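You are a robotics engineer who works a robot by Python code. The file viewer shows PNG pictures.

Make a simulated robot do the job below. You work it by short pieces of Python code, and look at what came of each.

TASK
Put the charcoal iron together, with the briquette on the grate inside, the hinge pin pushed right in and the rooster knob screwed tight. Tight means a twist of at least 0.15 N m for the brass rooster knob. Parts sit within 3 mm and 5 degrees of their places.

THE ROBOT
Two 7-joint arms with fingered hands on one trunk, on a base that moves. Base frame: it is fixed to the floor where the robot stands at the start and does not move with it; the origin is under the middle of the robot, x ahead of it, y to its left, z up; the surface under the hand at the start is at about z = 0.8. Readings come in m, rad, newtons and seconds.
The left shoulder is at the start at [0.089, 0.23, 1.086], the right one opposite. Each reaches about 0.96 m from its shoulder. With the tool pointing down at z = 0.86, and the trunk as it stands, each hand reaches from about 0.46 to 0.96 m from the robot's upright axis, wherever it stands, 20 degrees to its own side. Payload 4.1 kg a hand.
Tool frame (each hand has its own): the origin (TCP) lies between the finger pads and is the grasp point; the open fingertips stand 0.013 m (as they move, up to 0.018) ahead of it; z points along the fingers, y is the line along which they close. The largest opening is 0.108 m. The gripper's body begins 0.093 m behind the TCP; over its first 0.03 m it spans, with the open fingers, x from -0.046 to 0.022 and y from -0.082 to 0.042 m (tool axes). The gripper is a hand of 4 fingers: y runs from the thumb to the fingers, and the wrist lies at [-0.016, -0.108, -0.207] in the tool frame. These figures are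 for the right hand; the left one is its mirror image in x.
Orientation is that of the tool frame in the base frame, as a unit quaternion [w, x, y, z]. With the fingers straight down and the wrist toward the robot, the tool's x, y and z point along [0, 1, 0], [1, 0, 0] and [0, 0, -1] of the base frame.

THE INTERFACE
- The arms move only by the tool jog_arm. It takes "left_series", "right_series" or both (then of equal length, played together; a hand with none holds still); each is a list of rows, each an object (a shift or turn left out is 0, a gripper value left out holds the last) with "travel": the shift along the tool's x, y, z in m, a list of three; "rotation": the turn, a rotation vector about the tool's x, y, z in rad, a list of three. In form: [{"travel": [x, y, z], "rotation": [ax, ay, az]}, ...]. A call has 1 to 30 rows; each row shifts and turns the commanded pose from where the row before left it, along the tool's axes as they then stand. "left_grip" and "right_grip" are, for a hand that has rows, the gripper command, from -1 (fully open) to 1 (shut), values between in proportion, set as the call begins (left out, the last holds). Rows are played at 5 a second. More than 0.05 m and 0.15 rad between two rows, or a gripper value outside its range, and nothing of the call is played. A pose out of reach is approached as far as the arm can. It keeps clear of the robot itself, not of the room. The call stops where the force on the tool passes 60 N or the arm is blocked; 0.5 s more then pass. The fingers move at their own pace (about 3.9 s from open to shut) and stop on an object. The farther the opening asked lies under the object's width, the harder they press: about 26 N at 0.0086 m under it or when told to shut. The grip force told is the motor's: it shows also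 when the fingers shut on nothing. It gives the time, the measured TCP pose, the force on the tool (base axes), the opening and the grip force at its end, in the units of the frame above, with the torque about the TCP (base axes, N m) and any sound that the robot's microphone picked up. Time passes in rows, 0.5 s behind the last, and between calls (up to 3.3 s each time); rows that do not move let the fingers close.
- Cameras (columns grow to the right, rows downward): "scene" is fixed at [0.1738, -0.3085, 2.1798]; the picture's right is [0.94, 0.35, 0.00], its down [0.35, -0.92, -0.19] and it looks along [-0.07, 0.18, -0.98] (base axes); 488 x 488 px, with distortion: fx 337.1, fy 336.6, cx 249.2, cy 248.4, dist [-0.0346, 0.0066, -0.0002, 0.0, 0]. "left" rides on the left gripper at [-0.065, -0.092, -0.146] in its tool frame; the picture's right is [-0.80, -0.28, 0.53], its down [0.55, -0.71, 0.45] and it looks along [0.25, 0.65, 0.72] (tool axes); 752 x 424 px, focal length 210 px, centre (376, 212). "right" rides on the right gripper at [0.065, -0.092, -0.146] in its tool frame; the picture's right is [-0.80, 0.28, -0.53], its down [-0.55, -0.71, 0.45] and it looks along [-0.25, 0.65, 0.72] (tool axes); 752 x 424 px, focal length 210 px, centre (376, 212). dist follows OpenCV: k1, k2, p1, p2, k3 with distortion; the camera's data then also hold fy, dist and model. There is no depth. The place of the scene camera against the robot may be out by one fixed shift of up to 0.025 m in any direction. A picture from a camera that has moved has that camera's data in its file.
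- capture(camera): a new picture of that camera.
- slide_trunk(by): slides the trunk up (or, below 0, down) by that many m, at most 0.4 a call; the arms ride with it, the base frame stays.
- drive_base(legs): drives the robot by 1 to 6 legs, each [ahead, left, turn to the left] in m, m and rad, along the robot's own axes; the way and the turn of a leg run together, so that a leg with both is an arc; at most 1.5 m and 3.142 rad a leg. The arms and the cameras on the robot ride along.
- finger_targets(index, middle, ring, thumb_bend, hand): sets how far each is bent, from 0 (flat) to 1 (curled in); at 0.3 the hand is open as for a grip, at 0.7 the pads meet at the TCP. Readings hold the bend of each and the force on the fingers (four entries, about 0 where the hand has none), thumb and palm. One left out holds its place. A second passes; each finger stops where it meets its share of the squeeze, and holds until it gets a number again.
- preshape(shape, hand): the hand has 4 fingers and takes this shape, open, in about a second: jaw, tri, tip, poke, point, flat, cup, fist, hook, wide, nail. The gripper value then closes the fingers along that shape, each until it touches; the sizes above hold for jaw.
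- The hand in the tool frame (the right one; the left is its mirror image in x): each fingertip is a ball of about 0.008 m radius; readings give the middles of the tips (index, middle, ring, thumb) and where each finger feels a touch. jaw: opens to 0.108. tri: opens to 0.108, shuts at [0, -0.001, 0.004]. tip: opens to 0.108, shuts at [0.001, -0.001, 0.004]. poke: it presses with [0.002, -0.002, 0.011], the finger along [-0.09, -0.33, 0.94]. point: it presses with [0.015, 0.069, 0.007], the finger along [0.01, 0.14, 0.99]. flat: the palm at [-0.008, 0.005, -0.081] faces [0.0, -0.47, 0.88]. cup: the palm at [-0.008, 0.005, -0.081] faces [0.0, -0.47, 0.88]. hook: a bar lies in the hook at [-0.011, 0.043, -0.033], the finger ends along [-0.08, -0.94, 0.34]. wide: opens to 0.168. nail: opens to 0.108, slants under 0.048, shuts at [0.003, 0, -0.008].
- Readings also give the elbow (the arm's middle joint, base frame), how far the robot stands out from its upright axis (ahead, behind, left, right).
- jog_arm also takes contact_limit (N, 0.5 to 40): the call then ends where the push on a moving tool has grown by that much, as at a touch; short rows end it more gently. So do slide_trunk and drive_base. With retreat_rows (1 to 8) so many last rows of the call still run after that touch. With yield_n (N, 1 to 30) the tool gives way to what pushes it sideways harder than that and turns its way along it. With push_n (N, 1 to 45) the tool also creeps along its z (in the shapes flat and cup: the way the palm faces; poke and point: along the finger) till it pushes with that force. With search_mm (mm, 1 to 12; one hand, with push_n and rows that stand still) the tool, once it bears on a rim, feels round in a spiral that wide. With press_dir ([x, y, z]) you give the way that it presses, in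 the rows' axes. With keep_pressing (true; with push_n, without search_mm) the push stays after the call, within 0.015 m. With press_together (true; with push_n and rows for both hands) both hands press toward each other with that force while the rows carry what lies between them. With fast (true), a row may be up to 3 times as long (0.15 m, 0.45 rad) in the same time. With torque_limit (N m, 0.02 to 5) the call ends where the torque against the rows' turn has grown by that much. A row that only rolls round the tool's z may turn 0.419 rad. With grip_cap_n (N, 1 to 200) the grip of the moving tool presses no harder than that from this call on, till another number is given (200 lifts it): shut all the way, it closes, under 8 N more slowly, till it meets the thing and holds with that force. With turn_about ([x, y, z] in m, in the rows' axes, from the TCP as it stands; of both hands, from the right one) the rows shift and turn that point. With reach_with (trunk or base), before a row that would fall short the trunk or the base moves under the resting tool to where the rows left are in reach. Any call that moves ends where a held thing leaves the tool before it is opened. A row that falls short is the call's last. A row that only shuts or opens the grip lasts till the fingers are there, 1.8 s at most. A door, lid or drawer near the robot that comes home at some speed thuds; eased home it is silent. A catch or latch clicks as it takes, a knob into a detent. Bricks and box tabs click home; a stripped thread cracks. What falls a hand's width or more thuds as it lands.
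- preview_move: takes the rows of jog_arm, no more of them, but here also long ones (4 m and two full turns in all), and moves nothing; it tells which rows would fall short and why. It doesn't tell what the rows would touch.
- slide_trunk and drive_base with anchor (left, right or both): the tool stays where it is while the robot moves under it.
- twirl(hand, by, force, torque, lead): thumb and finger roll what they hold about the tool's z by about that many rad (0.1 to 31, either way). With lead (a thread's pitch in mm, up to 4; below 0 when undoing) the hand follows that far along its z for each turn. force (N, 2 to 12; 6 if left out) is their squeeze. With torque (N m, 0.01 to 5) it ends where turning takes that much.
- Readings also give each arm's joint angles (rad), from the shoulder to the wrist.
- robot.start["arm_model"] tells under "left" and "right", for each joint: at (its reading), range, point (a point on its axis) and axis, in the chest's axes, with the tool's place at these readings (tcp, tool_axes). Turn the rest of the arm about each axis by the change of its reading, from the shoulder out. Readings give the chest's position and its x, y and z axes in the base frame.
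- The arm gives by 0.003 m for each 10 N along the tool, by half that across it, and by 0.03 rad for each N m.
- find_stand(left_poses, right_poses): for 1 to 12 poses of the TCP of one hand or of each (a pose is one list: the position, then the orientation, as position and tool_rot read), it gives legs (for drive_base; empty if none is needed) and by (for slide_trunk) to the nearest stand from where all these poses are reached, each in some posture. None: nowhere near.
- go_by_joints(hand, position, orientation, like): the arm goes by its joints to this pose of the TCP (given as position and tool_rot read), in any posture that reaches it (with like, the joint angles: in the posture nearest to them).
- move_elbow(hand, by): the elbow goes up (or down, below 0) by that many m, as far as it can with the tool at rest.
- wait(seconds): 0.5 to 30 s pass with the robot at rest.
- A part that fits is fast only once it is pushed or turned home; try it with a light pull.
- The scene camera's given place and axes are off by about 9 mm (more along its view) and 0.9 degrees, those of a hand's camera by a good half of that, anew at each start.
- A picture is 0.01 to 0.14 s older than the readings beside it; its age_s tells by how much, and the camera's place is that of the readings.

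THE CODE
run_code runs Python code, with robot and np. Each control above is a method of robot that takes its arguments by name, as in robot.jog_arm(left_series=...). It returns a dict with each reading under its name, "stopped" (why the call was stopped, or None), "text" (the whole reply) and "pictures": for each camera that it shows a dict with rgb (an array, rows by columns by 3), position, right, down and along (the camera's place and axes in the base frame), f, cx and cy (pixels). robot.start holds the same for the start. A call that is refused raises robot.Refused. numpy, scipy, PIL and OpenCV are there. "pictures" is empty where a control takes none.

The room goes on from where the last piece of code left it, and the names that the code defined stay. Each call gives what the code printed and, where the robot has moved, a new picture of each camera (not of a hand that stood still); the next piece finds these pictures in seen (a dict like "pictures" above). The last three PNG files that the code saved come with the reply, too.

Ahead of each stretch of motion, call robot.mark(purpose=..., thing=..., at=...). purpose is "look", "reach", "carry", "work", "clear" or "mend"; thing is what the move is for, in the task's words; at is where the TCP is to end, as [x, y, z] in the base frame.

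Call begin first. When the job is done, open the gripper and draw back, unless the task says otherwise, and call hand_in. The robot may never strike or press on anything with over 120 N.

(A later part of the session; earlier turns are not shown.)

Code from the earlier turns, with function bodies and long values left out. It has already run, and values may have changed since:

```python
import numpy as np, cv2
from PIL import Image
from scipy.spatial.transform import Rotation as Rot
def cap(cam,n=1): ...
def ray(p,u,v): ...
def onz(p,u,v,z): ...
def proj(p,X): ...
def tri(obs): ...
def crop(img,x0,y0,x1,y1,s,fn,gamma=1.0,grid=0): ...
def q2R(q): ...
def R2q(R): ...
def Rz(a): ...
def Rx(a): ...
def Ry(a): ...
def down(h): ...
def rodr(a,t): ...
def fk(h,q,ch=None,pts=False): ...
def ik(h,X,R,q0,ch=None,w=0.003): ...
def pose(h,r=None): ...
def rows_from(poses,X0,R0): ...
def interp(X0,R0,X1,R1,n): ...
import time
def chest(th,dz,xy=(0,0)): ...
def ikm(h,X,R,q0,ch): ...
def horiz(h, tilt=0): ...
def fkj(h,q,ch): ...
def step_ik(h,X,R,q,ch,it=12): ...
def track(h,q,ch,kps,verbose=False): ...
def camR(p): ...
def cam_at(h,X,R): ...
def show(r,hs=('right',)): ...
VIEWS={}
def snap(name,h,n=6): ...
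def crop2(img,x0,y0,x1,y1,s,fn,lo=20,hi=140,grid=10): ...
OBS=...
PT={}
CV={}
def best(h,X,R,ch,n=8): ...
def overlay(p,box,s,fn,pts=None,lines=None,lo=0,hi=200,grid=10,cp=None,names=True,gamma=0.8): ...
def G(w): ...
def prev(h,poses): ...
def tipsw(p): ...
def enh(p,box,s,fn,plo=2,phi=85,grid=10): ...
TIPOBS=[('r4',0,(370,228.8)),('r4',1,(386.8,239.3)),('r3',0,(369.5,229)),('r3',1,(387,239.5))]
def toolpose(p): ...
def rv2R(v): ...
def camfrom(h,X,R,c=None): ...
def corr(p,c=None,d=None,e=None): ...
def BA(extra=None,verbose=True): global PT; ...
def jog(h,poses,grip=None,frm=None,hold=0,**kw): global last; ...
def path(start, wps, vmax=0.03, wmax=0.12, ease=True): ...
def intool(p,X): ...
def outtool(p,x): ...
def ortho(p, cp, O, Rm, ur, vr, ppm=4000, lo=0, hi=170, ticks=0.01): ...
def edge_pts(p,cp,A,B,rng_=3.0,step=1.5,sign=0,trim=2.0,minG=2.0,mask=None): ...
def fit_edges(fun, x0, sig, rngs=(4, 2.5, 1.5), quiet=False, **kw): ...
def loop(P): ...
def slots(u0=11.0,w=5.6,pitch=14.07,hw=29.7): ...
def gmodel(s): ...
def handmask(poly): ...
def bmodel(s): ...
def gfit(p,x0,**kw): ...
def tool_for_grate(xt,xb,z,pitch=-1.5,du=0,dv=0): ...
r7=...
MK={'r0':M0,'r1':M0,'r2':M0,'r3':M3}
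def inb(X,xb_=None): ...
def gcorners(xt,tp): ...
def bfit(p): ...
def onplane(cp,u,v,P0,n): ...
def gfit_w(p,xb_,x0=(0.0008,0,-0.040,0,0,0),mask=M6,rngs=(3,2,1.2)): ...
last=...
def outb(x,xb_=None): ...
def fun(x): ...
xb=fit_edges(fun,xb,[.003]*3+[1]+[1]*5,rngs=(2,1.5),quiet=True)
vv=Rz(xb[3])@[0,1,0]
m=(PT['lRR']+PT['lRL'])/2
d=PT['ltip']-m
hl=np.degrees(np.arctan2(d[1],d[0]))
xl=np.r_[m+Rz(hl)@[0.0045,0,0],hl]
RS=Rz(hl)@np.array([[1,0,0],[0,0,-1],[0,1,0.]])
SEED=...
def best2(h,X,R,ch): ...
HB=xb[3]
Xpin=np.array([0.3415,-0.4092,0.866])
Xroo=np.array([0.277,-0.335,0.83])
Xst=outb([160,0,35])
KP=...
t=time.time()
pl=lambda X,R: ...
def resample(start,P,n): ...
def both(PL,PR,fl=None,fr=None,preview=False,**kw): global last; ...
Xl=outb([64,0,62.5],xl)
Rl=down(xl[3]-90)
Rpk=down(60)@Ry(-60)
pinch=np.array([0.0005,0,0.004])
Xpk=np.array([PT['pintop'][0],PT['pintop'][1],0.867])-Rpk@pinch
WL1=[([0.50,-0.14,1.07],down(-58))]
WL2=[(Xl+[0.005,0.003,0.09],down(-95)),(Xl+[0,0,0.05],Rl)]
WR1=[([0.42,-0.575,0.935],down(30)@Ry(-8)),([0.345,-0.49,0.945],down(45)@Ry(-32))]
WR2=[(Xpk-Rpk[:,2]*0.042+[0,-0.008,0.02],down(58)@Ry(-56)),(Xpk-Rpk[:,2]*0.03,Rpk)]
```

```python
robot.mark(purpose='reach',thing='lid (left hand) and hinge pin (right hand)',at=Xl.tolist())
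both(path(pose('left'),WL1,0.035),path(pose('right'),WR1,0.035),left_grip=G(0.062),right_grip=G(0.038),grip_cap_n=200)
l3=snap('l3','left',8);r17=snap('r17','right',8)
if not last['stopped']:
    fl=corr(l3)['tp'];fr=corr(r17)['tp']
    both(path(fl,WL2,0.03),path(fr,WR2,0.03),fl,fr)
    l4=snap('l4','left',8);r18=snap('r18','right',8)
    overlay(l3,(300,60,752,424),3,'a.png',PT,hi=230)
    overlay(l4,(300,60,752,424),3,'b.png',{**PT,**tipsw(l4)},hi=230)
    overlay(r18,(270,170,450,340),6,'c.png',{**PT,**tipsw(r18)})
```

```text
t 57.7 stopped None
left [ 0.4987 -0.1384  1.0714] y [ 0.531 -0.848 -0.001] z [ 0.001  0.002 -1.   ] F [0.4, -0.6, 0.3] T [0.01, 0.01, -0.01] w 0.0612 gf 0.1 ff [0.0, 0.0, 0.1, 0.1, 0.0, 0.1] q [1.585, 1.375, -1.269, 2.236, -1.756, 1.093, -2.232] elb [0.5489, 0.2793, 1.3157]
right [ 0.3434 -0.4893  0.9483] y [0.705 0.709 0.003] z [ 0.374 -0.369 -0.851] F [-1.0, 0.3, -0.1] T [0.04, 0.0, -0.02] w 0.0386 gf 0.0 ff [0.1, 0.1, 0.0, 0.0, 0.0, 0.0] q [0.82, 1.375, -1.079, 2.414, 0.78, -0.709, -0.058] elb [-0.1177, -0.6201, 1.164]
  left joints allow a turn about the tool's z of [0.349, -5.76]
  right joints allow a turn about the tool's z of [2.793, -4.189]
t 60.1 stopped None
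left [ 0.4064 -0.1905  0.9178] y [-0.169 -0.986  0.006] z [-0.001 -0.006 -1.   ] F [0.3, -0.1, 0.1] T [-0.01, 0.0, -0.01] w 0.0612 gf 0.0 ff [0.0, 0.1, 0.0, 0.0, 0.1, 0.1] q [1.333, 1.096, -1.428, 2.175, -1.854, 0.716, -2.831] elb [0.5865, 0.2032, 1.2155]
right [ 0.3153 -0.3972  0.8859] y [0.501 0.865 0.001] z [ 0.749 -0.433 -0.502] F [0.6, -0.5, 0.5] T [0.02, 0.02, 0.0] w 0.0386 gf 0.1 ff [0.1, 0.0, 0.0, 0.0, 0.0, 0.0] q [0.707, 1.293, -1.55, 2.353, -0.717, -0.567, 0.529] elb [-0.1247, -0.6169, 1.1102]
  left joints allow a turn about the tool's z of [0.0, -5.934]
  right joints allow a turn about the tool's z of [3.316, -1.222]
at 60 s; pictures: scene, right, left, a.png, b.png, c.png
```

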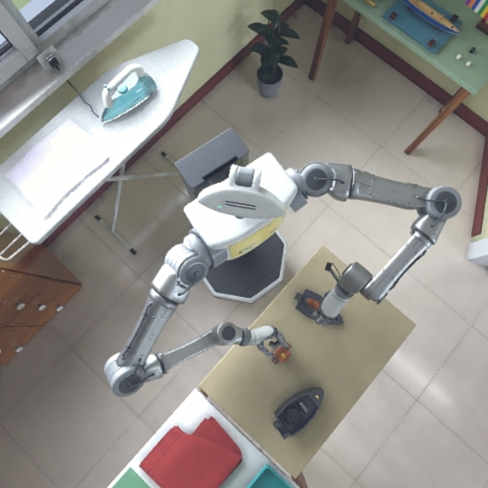

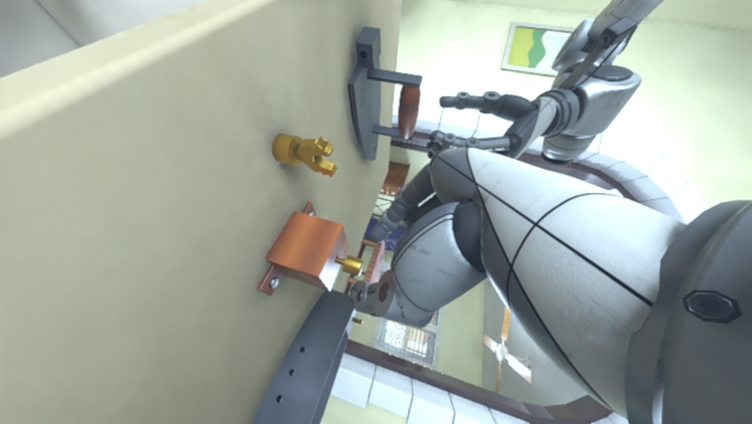

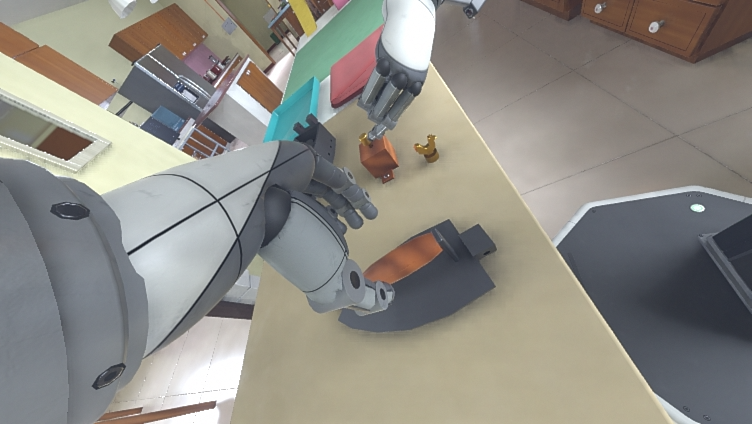

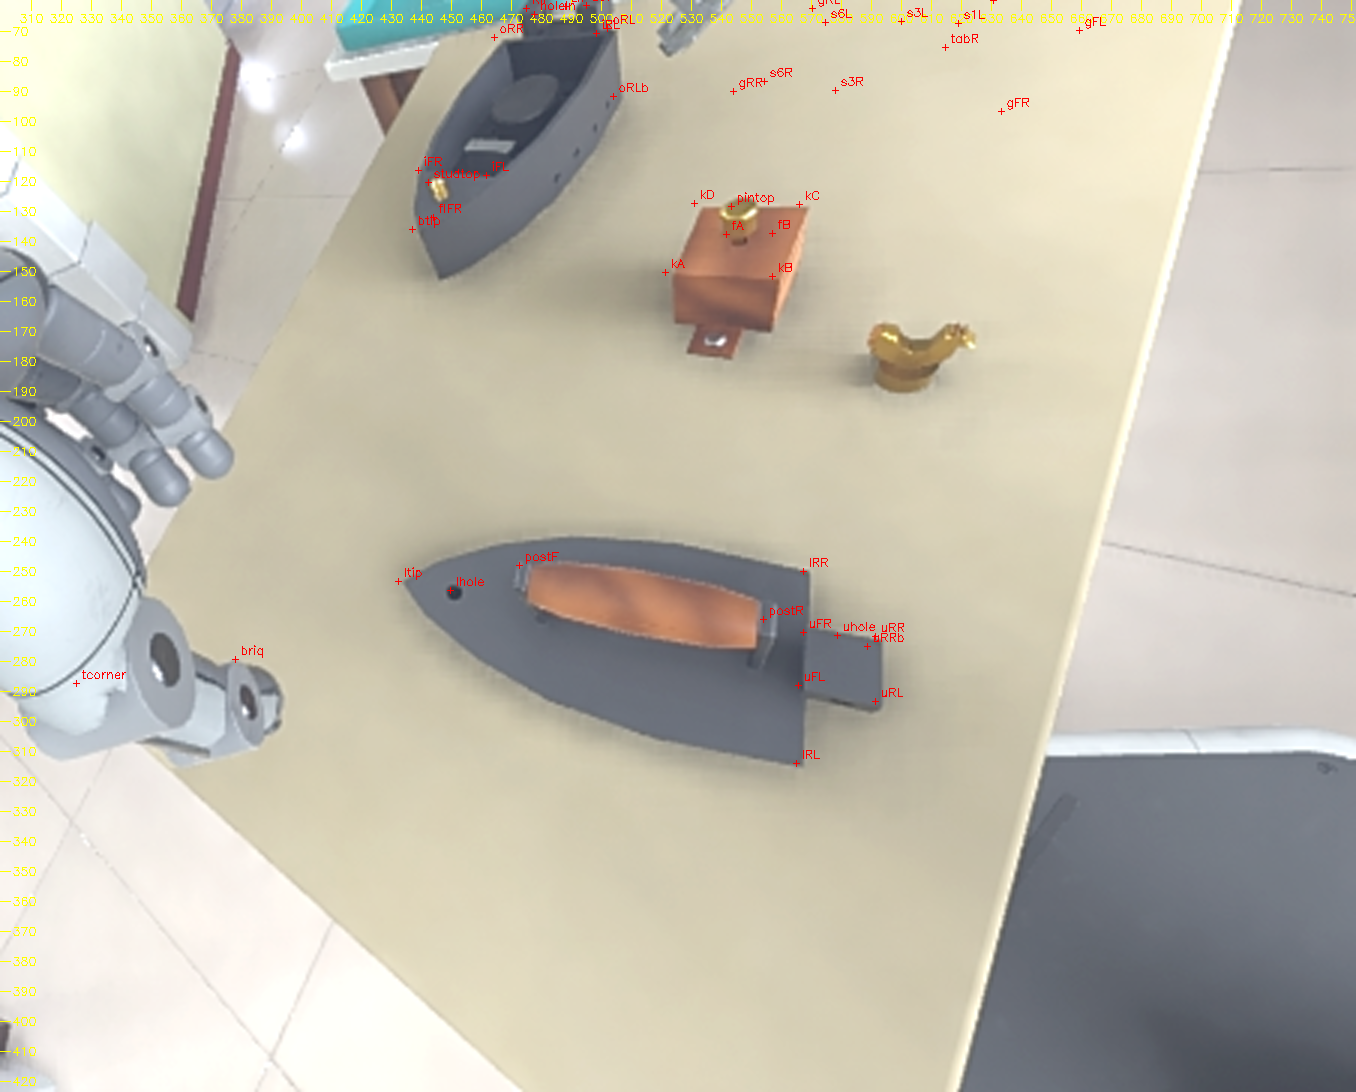

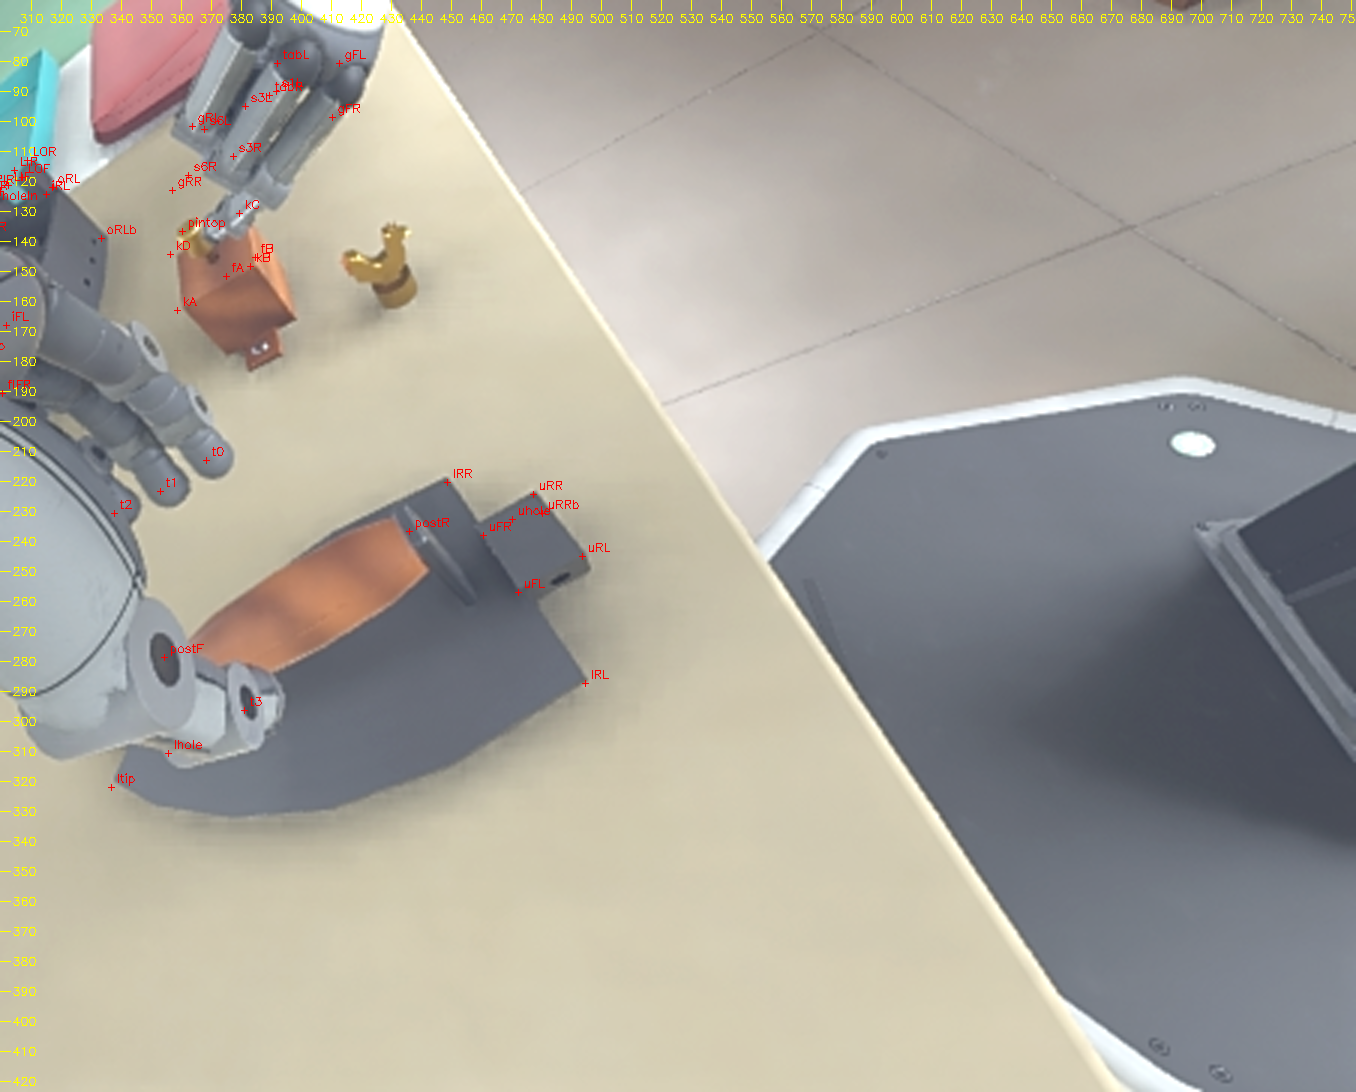

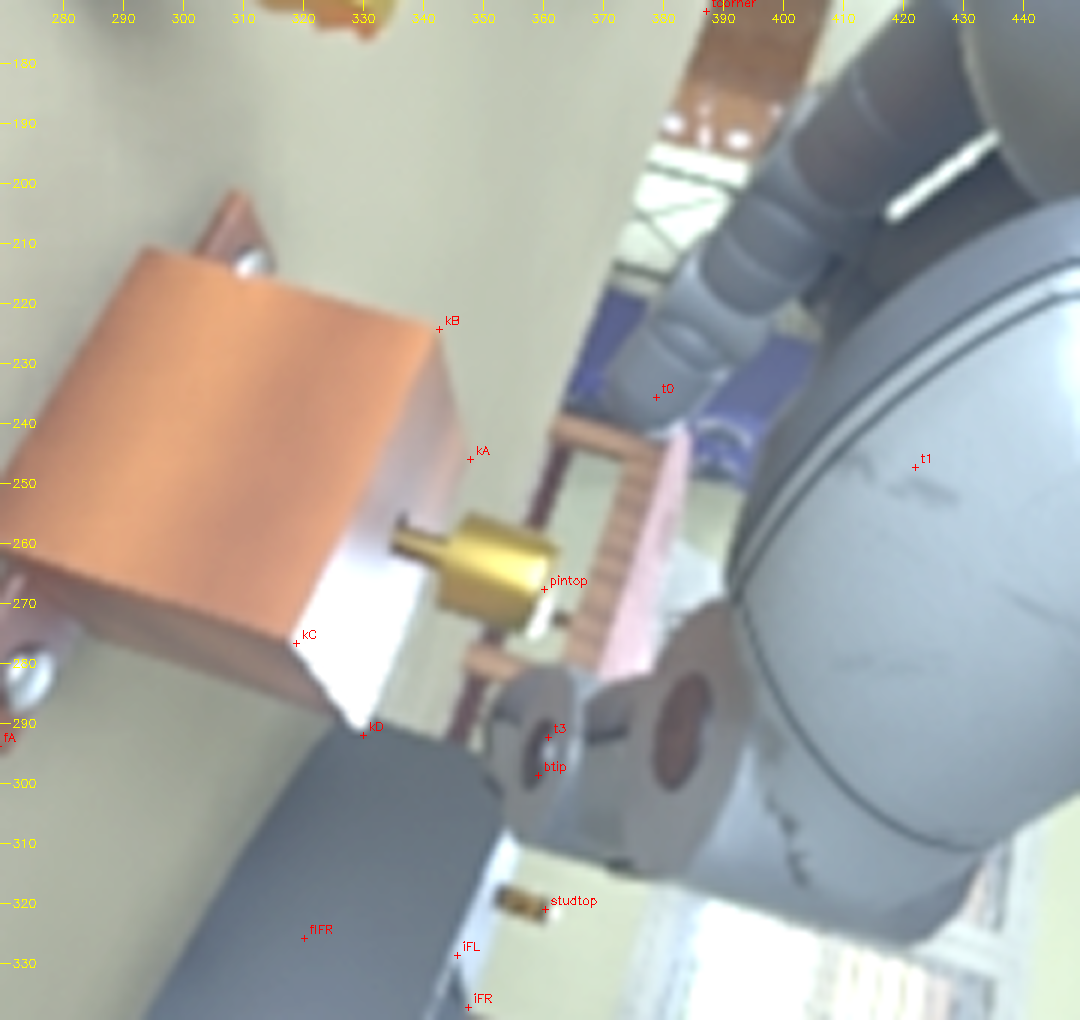

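```python
overlay(l3,(420,225,605,325),7,'a.png',{},hi=230)
overlay(l3,(425,45,635,200),6,'b.png',{},hi=230)
overlay(l4,(330,190,510,340),7,'c.png',{},hi=230)
print(l4['tips'])
```

```text
[[-0.0089, 0.0391, 0.0043], [0.0104, 0.0394, 0.0042], [0.0271, 0.0388, 0.0], [0.0043, -0.039, 0.0026]]
at 60 s; pictures: a.png, b.png, c.png
```

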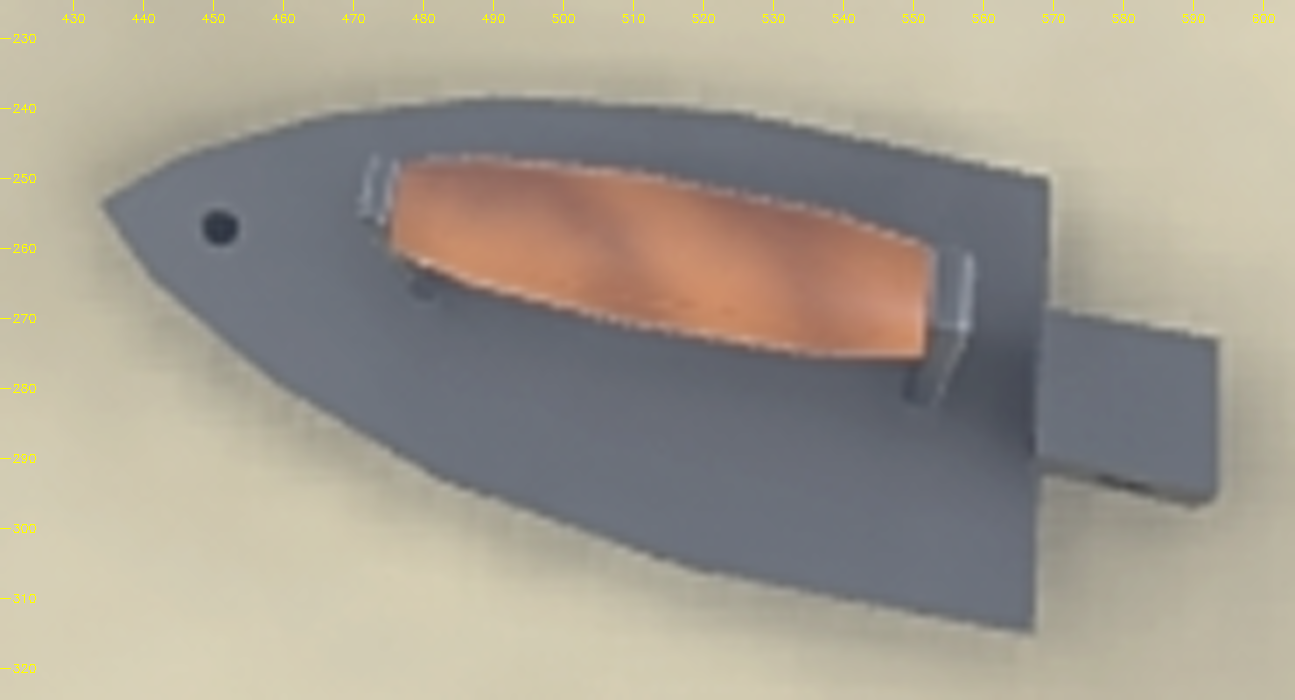

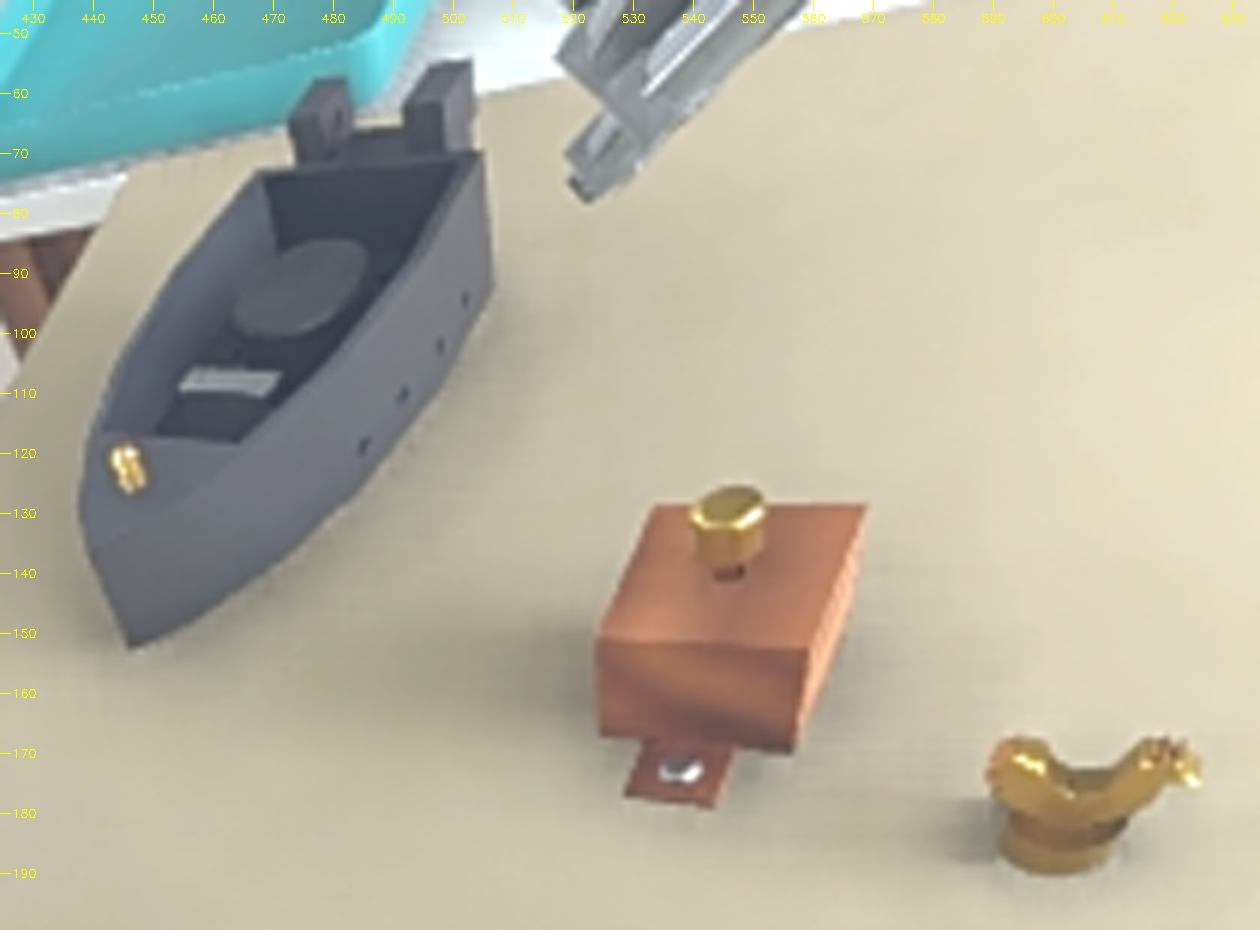

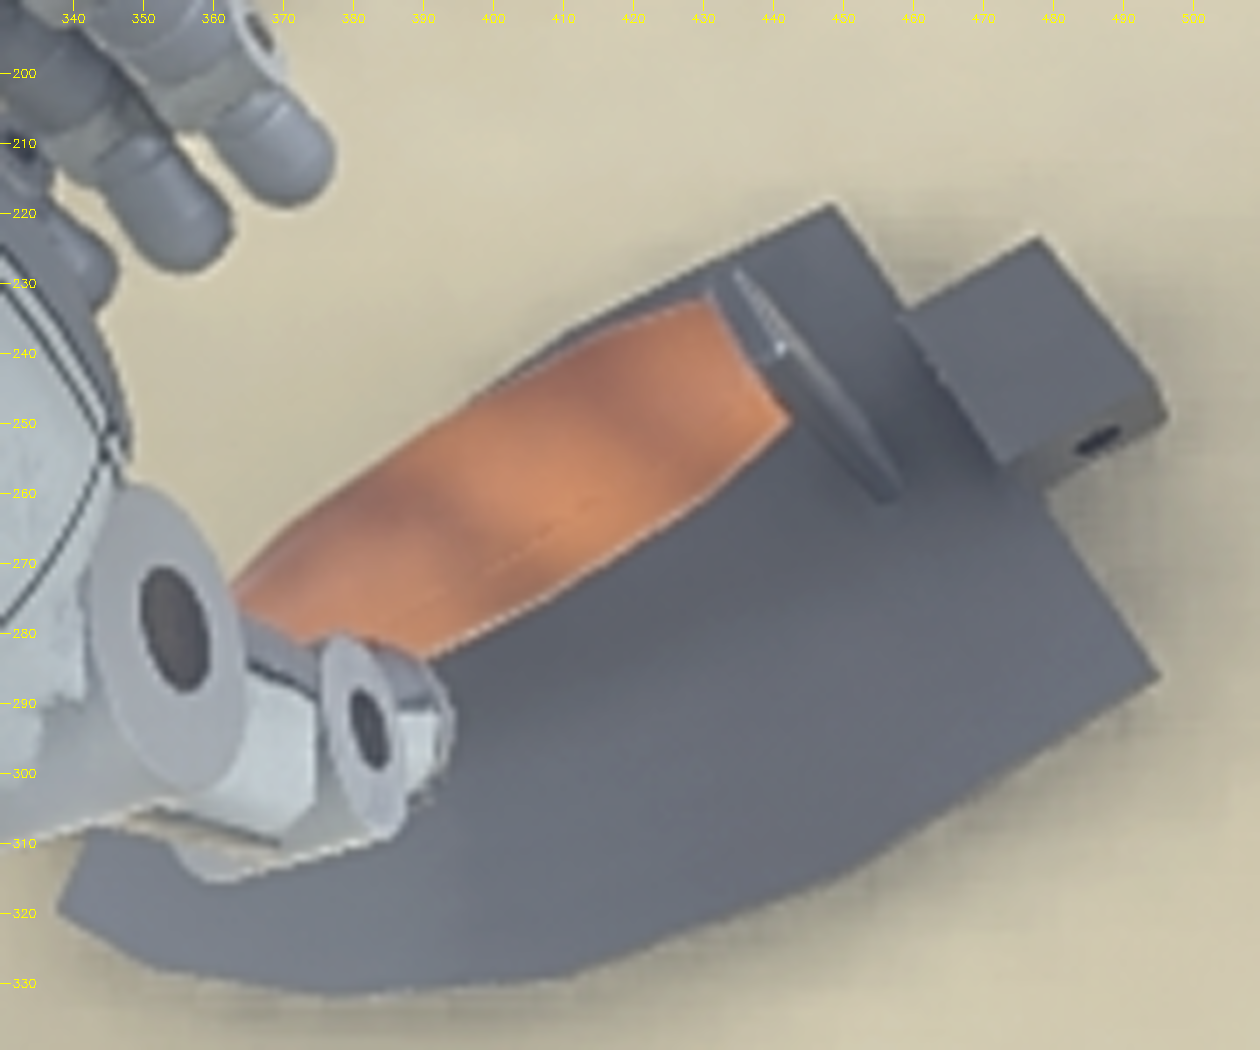

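```python
OBS['l3']={'ltip':(433.6,253.5),'lhole':(450.9,257.1),'lRR':(569.5,249.8),'lRL':(567.5,314.2),'uRR':(593.9,272.8),'uRL':(593.6,295.1),'uFL':(567.4,289.8),'uFR':(568.1,268.1),'postR':(555.6,265.9),'postF':(473.4,251.6),'kD':(533.5,128.7),'kC':(569.3,128.5),'kB':(559.2,152.3),'kA':(523.5,151),'pintop':(545.8,129),'oRL':(505.2,69.5),'oRLb':(507.2,92.3),'oRR':(467.2,73),'iFL':(464.5,118.3),'btip':(439.3,136.7),'studtop':(445.3,120),'LOR':(503.5,54.2)}
OBS['l4']={'lRR':(448.5,218.2),'lRL':(495.2,285.5),'ltip':(337.2,318.8),'uRR':(477.9,222.9),'uRL':(494.5,243.8),'uFL':(472.6,256.2),'uFR':(457.5,234.6),'kA':(359.5,162.2)}
OBS['r18']={'kB':(342.3,223.3),'kC':(318.2,276.3),'kD':(329.5,291.7),'pintop':(359.5,268.3),'studtop':(360.5,321)}
TIPOBS+=[('l4',0,(370.8,212.4)),('l4',1,(356.1,221.8)),('r12',0,(383.3,221))]
for v in OBS:
    for n in ('tabL','tabR','flFR','briq','LORb'): OBS[v].pop(n,None)
BA(verbose=False)
print(PT['pintop'],PT['studtop'])
for n in ('lRR','lRL','ltip','lhole','uRR','uRL','uFL','uFR','uRRb','uhole','postR','postF'):print(n,inb(PT[n],xl))
for n in ('oRL','oRR','oRLb','btip','studtop','holeIn'):print(n,inb(PT[n]))
def sideview(v,O,hr,zr,ppm=8000,**kw):
    d=np.array(O)-CV[v]['position'] if v in CV else np.array(O)-corr(VIEWS[v])['position'];d[2]=0;d/=np.linalg.norm(d)
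    Rm=np.array([[d[1],-d[0],0],[0,0,1],d]).T
    return ortho(VIEWS[v],CV.get(v) or corr(VIEWS[v]),O,Rm,hr,zr,ppm,ticks=0.005,**kw)
Image.fromarray(sideview('r18',[*PT['pintop'][:2],0.85],(-0.03,0.03),(-0.005,0.035),16000,hi=220)).save('a.png')
```

```text
right [ 0.0045 -0.0017  0.0096  0.0004 -0.0058 -0.0014 -0.    ] +- [0.0004 0.0004 0.0006 0.0013 0.0011 0.0011 0.0015]
left [ 0.0026  0.0026 -0.0009 -0.0136  0.0004 -0.0078 -0.0013] +- [0.0008 0.0008 0.0011 0.002  0.0023 0.0013 0.0027]
scene [-0.0043  0.0023 -0.0061  0.0039 -0.0013  0.0029 -0.0003] +- [0.0094 0.0095 0.0056 0.0071 0.0066 0.003  0.0029]
epochs [[ 0.0005  0.0001 -0.0007]] [[0.0006 0.0006 0.001 ]]
r0 rms 0.38 [-0.2  0.   0.2 -0.1  0.7  0.9] [('postF', [-0.8, -1.2]), ('tcorner', [-0.9, 0.2])]
r1 rms 0.23 [ 0.1 -0.1 -0.1  0.   0.3 -0.5] []
s0 rms 0.28 [-0. -0.  0.  0.  0.  0.] []
l0 rms 0.16 [ 0.1  0.1 -0.1  0.2 -0.3 -0.3] []
r4 rms 0.16 [ 0.1 -0.1 -0.1 -0.4 -0.3  0.7] []
r3 rms 0.29 [0.  0.3 0.5 0.9 0.1 0.2] [('gRR', [0.4, -1.0])]
r2 rms 0.24 [ 0.1  0.   0.1  0.4 -0.5 -0.6] []
l2 rms 0.31 [-0.4 -0.1  0.1 -0.3  1.6 -0.4] []
r7 rms 0.18 [-0.9 -0.7  0.1  0.1 -0.2 -0.6] []
r15 rms 0.13 [ 0.2  0.3 -0.2  0.2 -0.2 -0.5] []
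r14 rms 0.19 [ 0.5 -0.2 -0.8 -0.5 -0.1  0.1] []
r11 rms 0.2 [-0.3  0.2  0.1  0.1  0.7  0.6] []
l3 rms 0.33 [ 0.3 -0.3  0.1 -1.7 -1.1  1.1] [('postF', [0.4, -1.2])]
l4 rms 0.29 [-0.   0.5 -0.5  0.9 -0.1  0. ] []
r18 rms 0.25 [ 0.1 -0.1  0.3 -0.2 -0.1 -0.3] []
tips [[1.2, -0.9], [-0.0, 0.3], [0.3, -0.0], [-0.2, 0.1], [-0.5, -1.2], [-1.0, -0.7], [-1.2, -0.4]]
[ 0.341  -0.4098  0.8749] [ 0.5116 -0.5052  0.8751]
lRR [ -4.7 -46.7   5.3]
lRL [-5.4 44.9  4.5]
ltip [194.4  -0.2   5.3]
lhole [159.5  -0.6   6.3]
uRR [-27.9 -15.6  18.1]
uRL [-28.2  13.2  18.2]
uFL [-3.5 13.7 17.4]
uFR [ -3.2 -15.8  18.3]
uRRb [-28.  -14.9  -0.1]
uhole [-17.2 -15.7   7.7]
postR [13.5 -0.4 74.1]
postF [107.6  -1.5  74.2]
oRL [-4.8 45.9 -0.4]
oRR [ -4.7 -46.2  -0.5]
oRLb [ -4.8  45.9 -59.8]
btip [193.9   0.4  -0.4]
studtop [160.2  -0.6  14.3]
holeIn [-16.8 -15.3   8.2]
at 60 s; pictures: a.png
```

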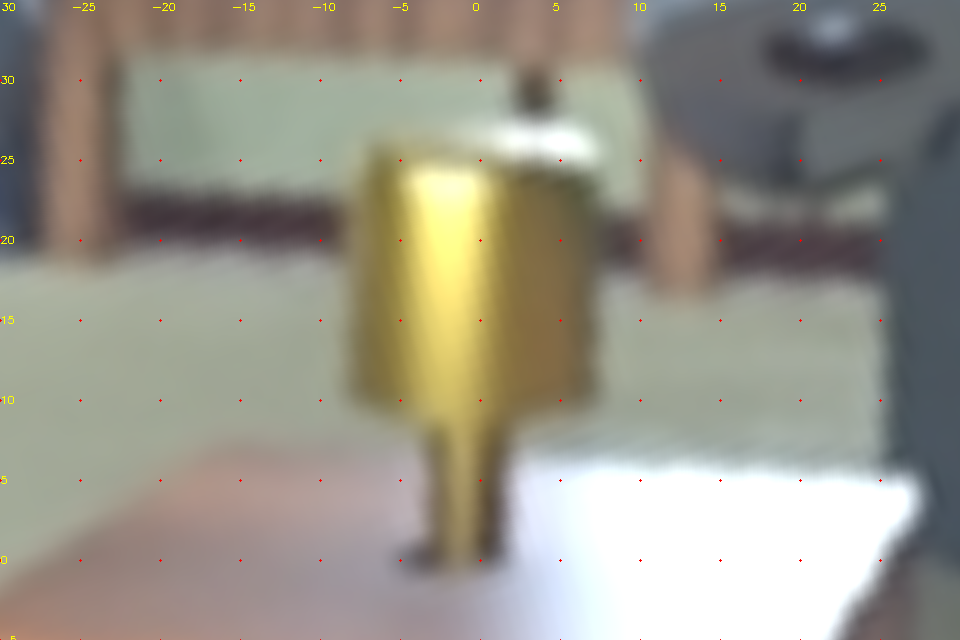

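```python
xl[:3]=outb([-0.4,-0.7,0],xl)
Xl=outb([62,0,61.7],xl);Xpk=np.array([0.341,-0.4095,0.868])-Rpk@np.array([0.0,-0.001,0.004])
fl=CV['l4']['tp'];fr=CV['r18']['tp']
both(interp(*fl,Xl,Rl,5),interp(*fr,Xpk,Rpk,5),fl,fr,left_grip=G(0.046),right_grip=G(0.03))
r19=snap('r19','right',8);l5=snap('l5','left',8)
print(intool(r19,[0.341,-0.4095,0.868]),r19['tips'],intool(l5,outb([62,0,61.5],xl)))
overlay(r19,(320,200,430,310),9,'a.png',{**PT,**tipsw(r19)})
overlay(l5,(320,160,530,340),6,'b.png',{**PT,**tipsw(l5)},hi=230)
```

```text
t 61.6 stopped None
left [ 0.4055 -0.1876  0.8707] y [-0.168 -0.986 -0.005] z [-0.007  0.007 -1.   ] F [-0.2, 0.5, -0.5] T [0.04, 0.01, 0.01] w 0.0473 gf 0.1 ff [0.0, 0.0, 0.0, 0.1, 0.0, 0.1] q [1.25, 1.049, -1.457, 2.14, -1.963, 0.688, -2.812] elb [0.5863, 0.1937, 1.1808]
right [ 0.3402 -0.4062  0.8691] y [0.501 0.865 0.001] z [ 0.749 -0.433 -0.502] F [0.8, 0.4, 0.7] T [-0.02, 0.02, 0.0] w 0.0324 gf 0.1 ff [0.0, 0.1, 0.1, 0.1, 0.1, 0.0] q [0.71, 1.236, -1.522, 2.257, -0.709, -0.522, 0.543] elb [-0.1117, -0.6144, 1.0912]
  left joints allow a turn about the tool's z of [0.0, -6.109]
  right joints allow a turn about the tool's z of [3.142, -3.491]
[-0.0013 -0.0021  0.003 ] [[0.0, 0.0226, 0.0038], [-0.0093, -0.0036, -0.0499], [-0.027, -0.0074, -0.0607], [-0.0014, -0.0231, 0.0026]] [0.0001 0.0015 0.003 ]
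at 62 s; pictures: scene, right, left, a.png, b.png
```

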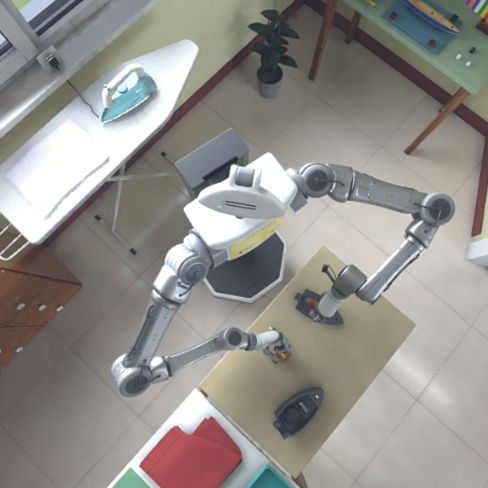

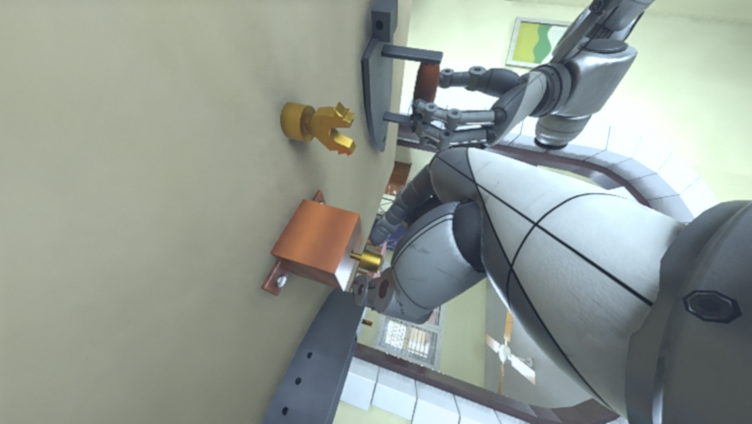

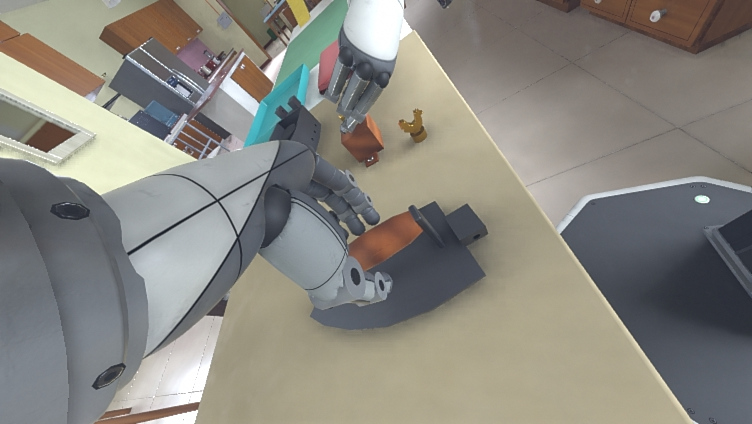

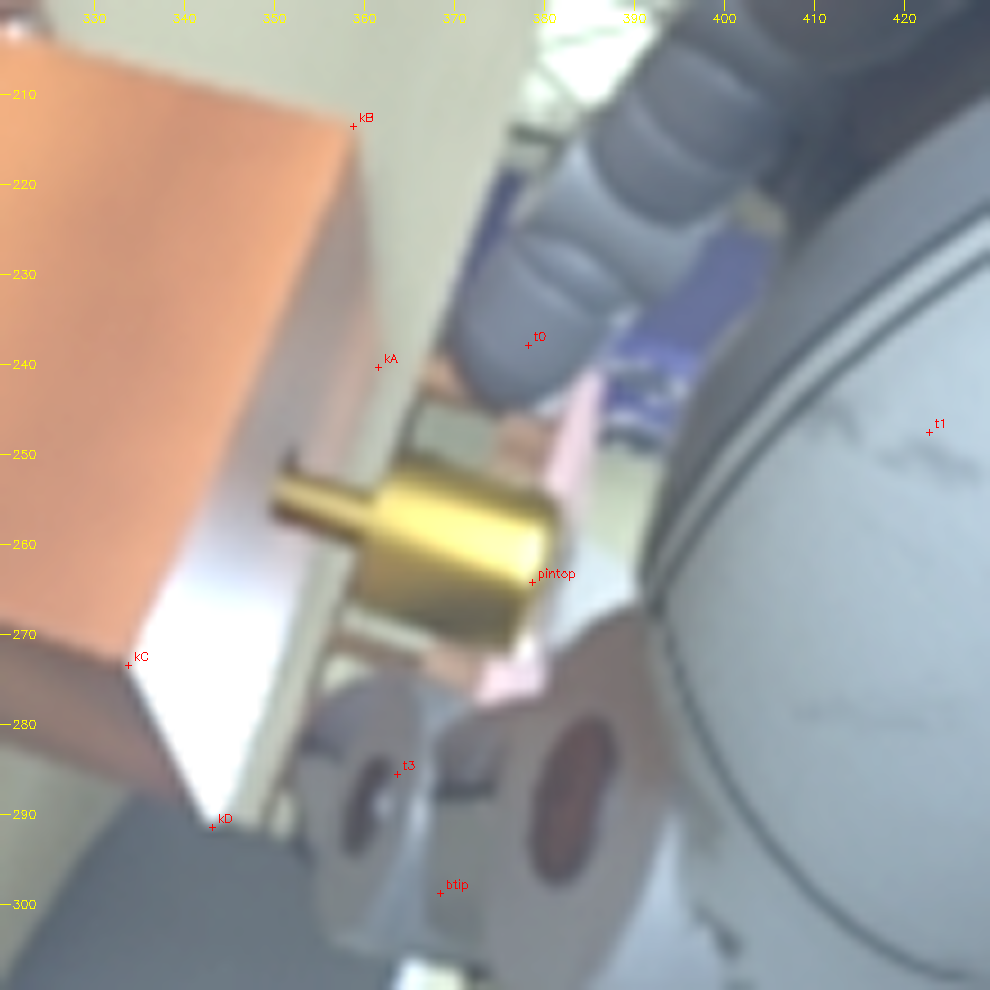

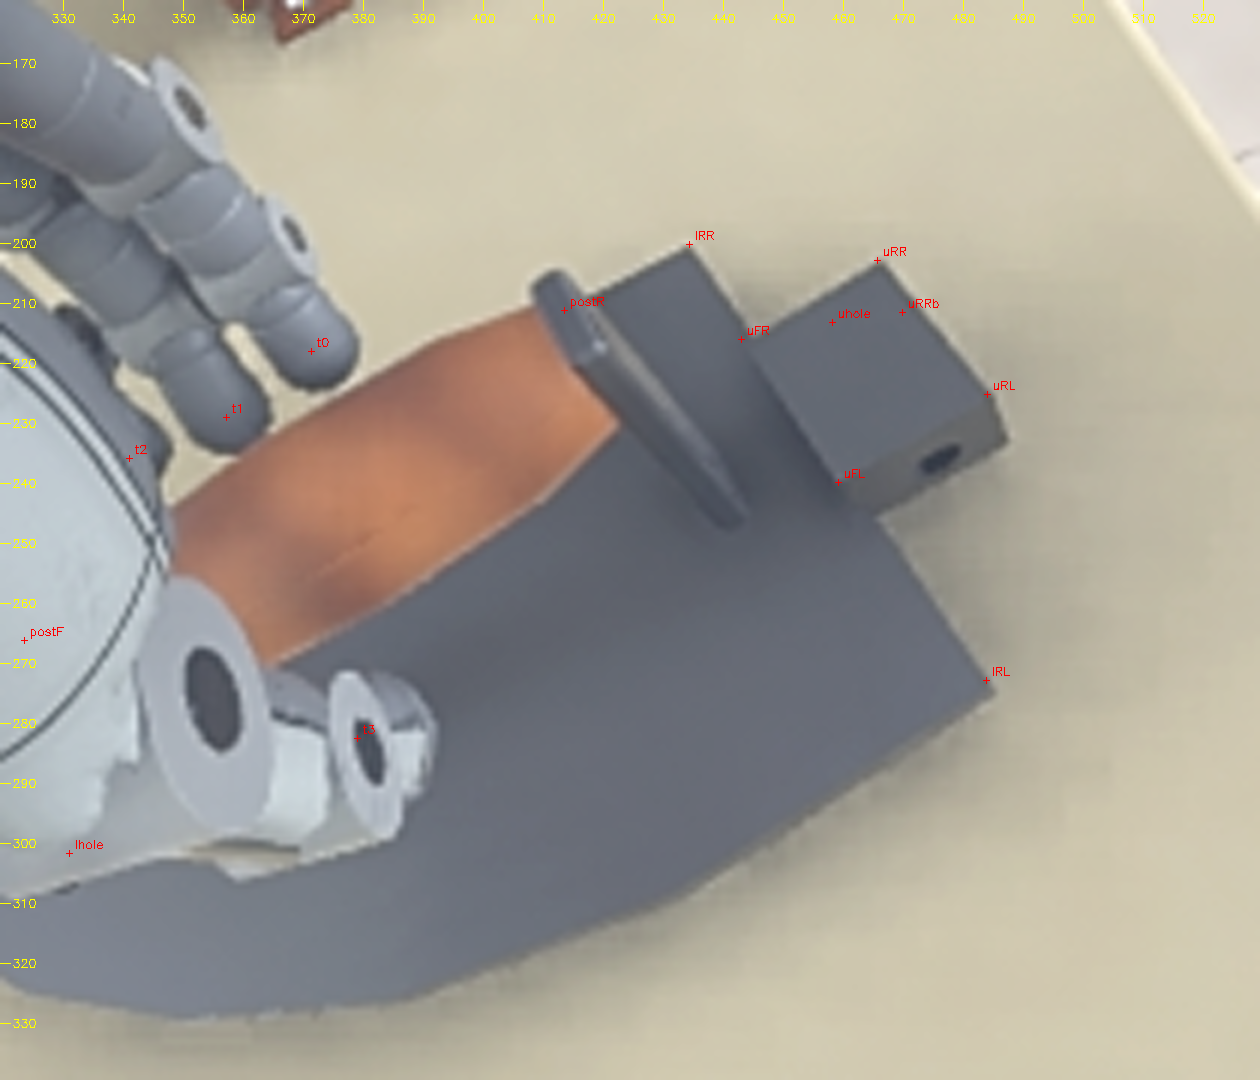

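```python
X0,R0=pose('left')
jog('left',[(X0+R0@[0,0.0008,0.003],R0)],1.0,hold=3,grip_cap_n=200);print(last['left_fingertips'])
X0,R0=pose('right')
jog('right',[(X0+[0,0,0.001],R0)],1.0,hold=3,grip_cap_n=12);print(last['right_fingertips'])
r20=snap('r20','right',8);l6=snap('l6','left',8)
overlay(r20,(320,200,430,310),9,'a.png',{**PT,**tipsw(r20)})
overlay(l6,(300,160,510,340),6,'b.png',{**PT,**tipsw(l6)},hi=230)
```

```text
t 63.0 stopped None
left [ 0.4044 -0.1894  0.8669] y [-0.169 -0.986 -0.005] z [-0.005  0.006 -1.   ] F [-0.2, -1.9, 0.1] T [-0.04, -0.01, -0.03] w 0.0239 gf 25.5 ff [3.9, 2.2, 1.3, 0.1, 5.6, 0.0] q [1.244, 1.045, -1.459, 2.136, -1.972, 0.688, -2.81] elb [0.5853, 0.1955, 1.1778]
  left_mean force [-0.09, -0.94, 0.21]
  left_touch [[-0.0072, 0.0139, 0.0039], [0.0097, 0.0136, 0.0033], [0.0274, 0.0125, -0.0012], [0.0009, -0.0149, 0.0024]]
  right_mean force [0.1, 0.05, -0.06]
  left joints allow a turn about the tool's z of [0.0, -6.109]
[[-0.0082, 0.019, 0.0047], [0.0093, 0.0189, 0.0031], [0.0262, 0.0186, -0.0005], [0.0016, -0.0205, 0.0024]]
t 64.2 stopped None
right [ 0.3405 -0.4063  0.8691] y [0.501 0.865 0.001] z [ 0.749 -0.433 -0.502] F [-1.3, 0.2, 0.7] T [0.03, 0.01, -0.03] w 0.0132 gf 7.1 ff [1.2, 0.0, 0.0, 0.1, 1.3, 0.0] q [0.712, 1.236, -1.522, 2.258, -0.707, -0.524, 0.541] elb [-0.1117, -0.6144, 1.0912]
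  left_mean force [0.83, -1.59, -0.05]
  left_touch [[-0.0086, 0.0136, 0.0027], [0.0086, 0.013, 0.0032], [0.0267, 0.0122, -0.0009], [0.0014, -0.016, 0.0022]]
  right_mean force [0.36, -0.19, 0.2]
  right_touch [[0.0014, 0.0087, 0.005], None, None, [0.0, -0.008, 0.0028]]
  right joints allow a turn about the tool's z of [3.142, -3.491]
[[0.001, 0.0144, 0.0048], [-0.0093, -0.0036, -0.0499], [-0.027, -0.0074, -0.0607], [-0.0006, -0.0151, 0.0028]]
at 64 s; pictures: scene, right, left, a.png, b.png
```

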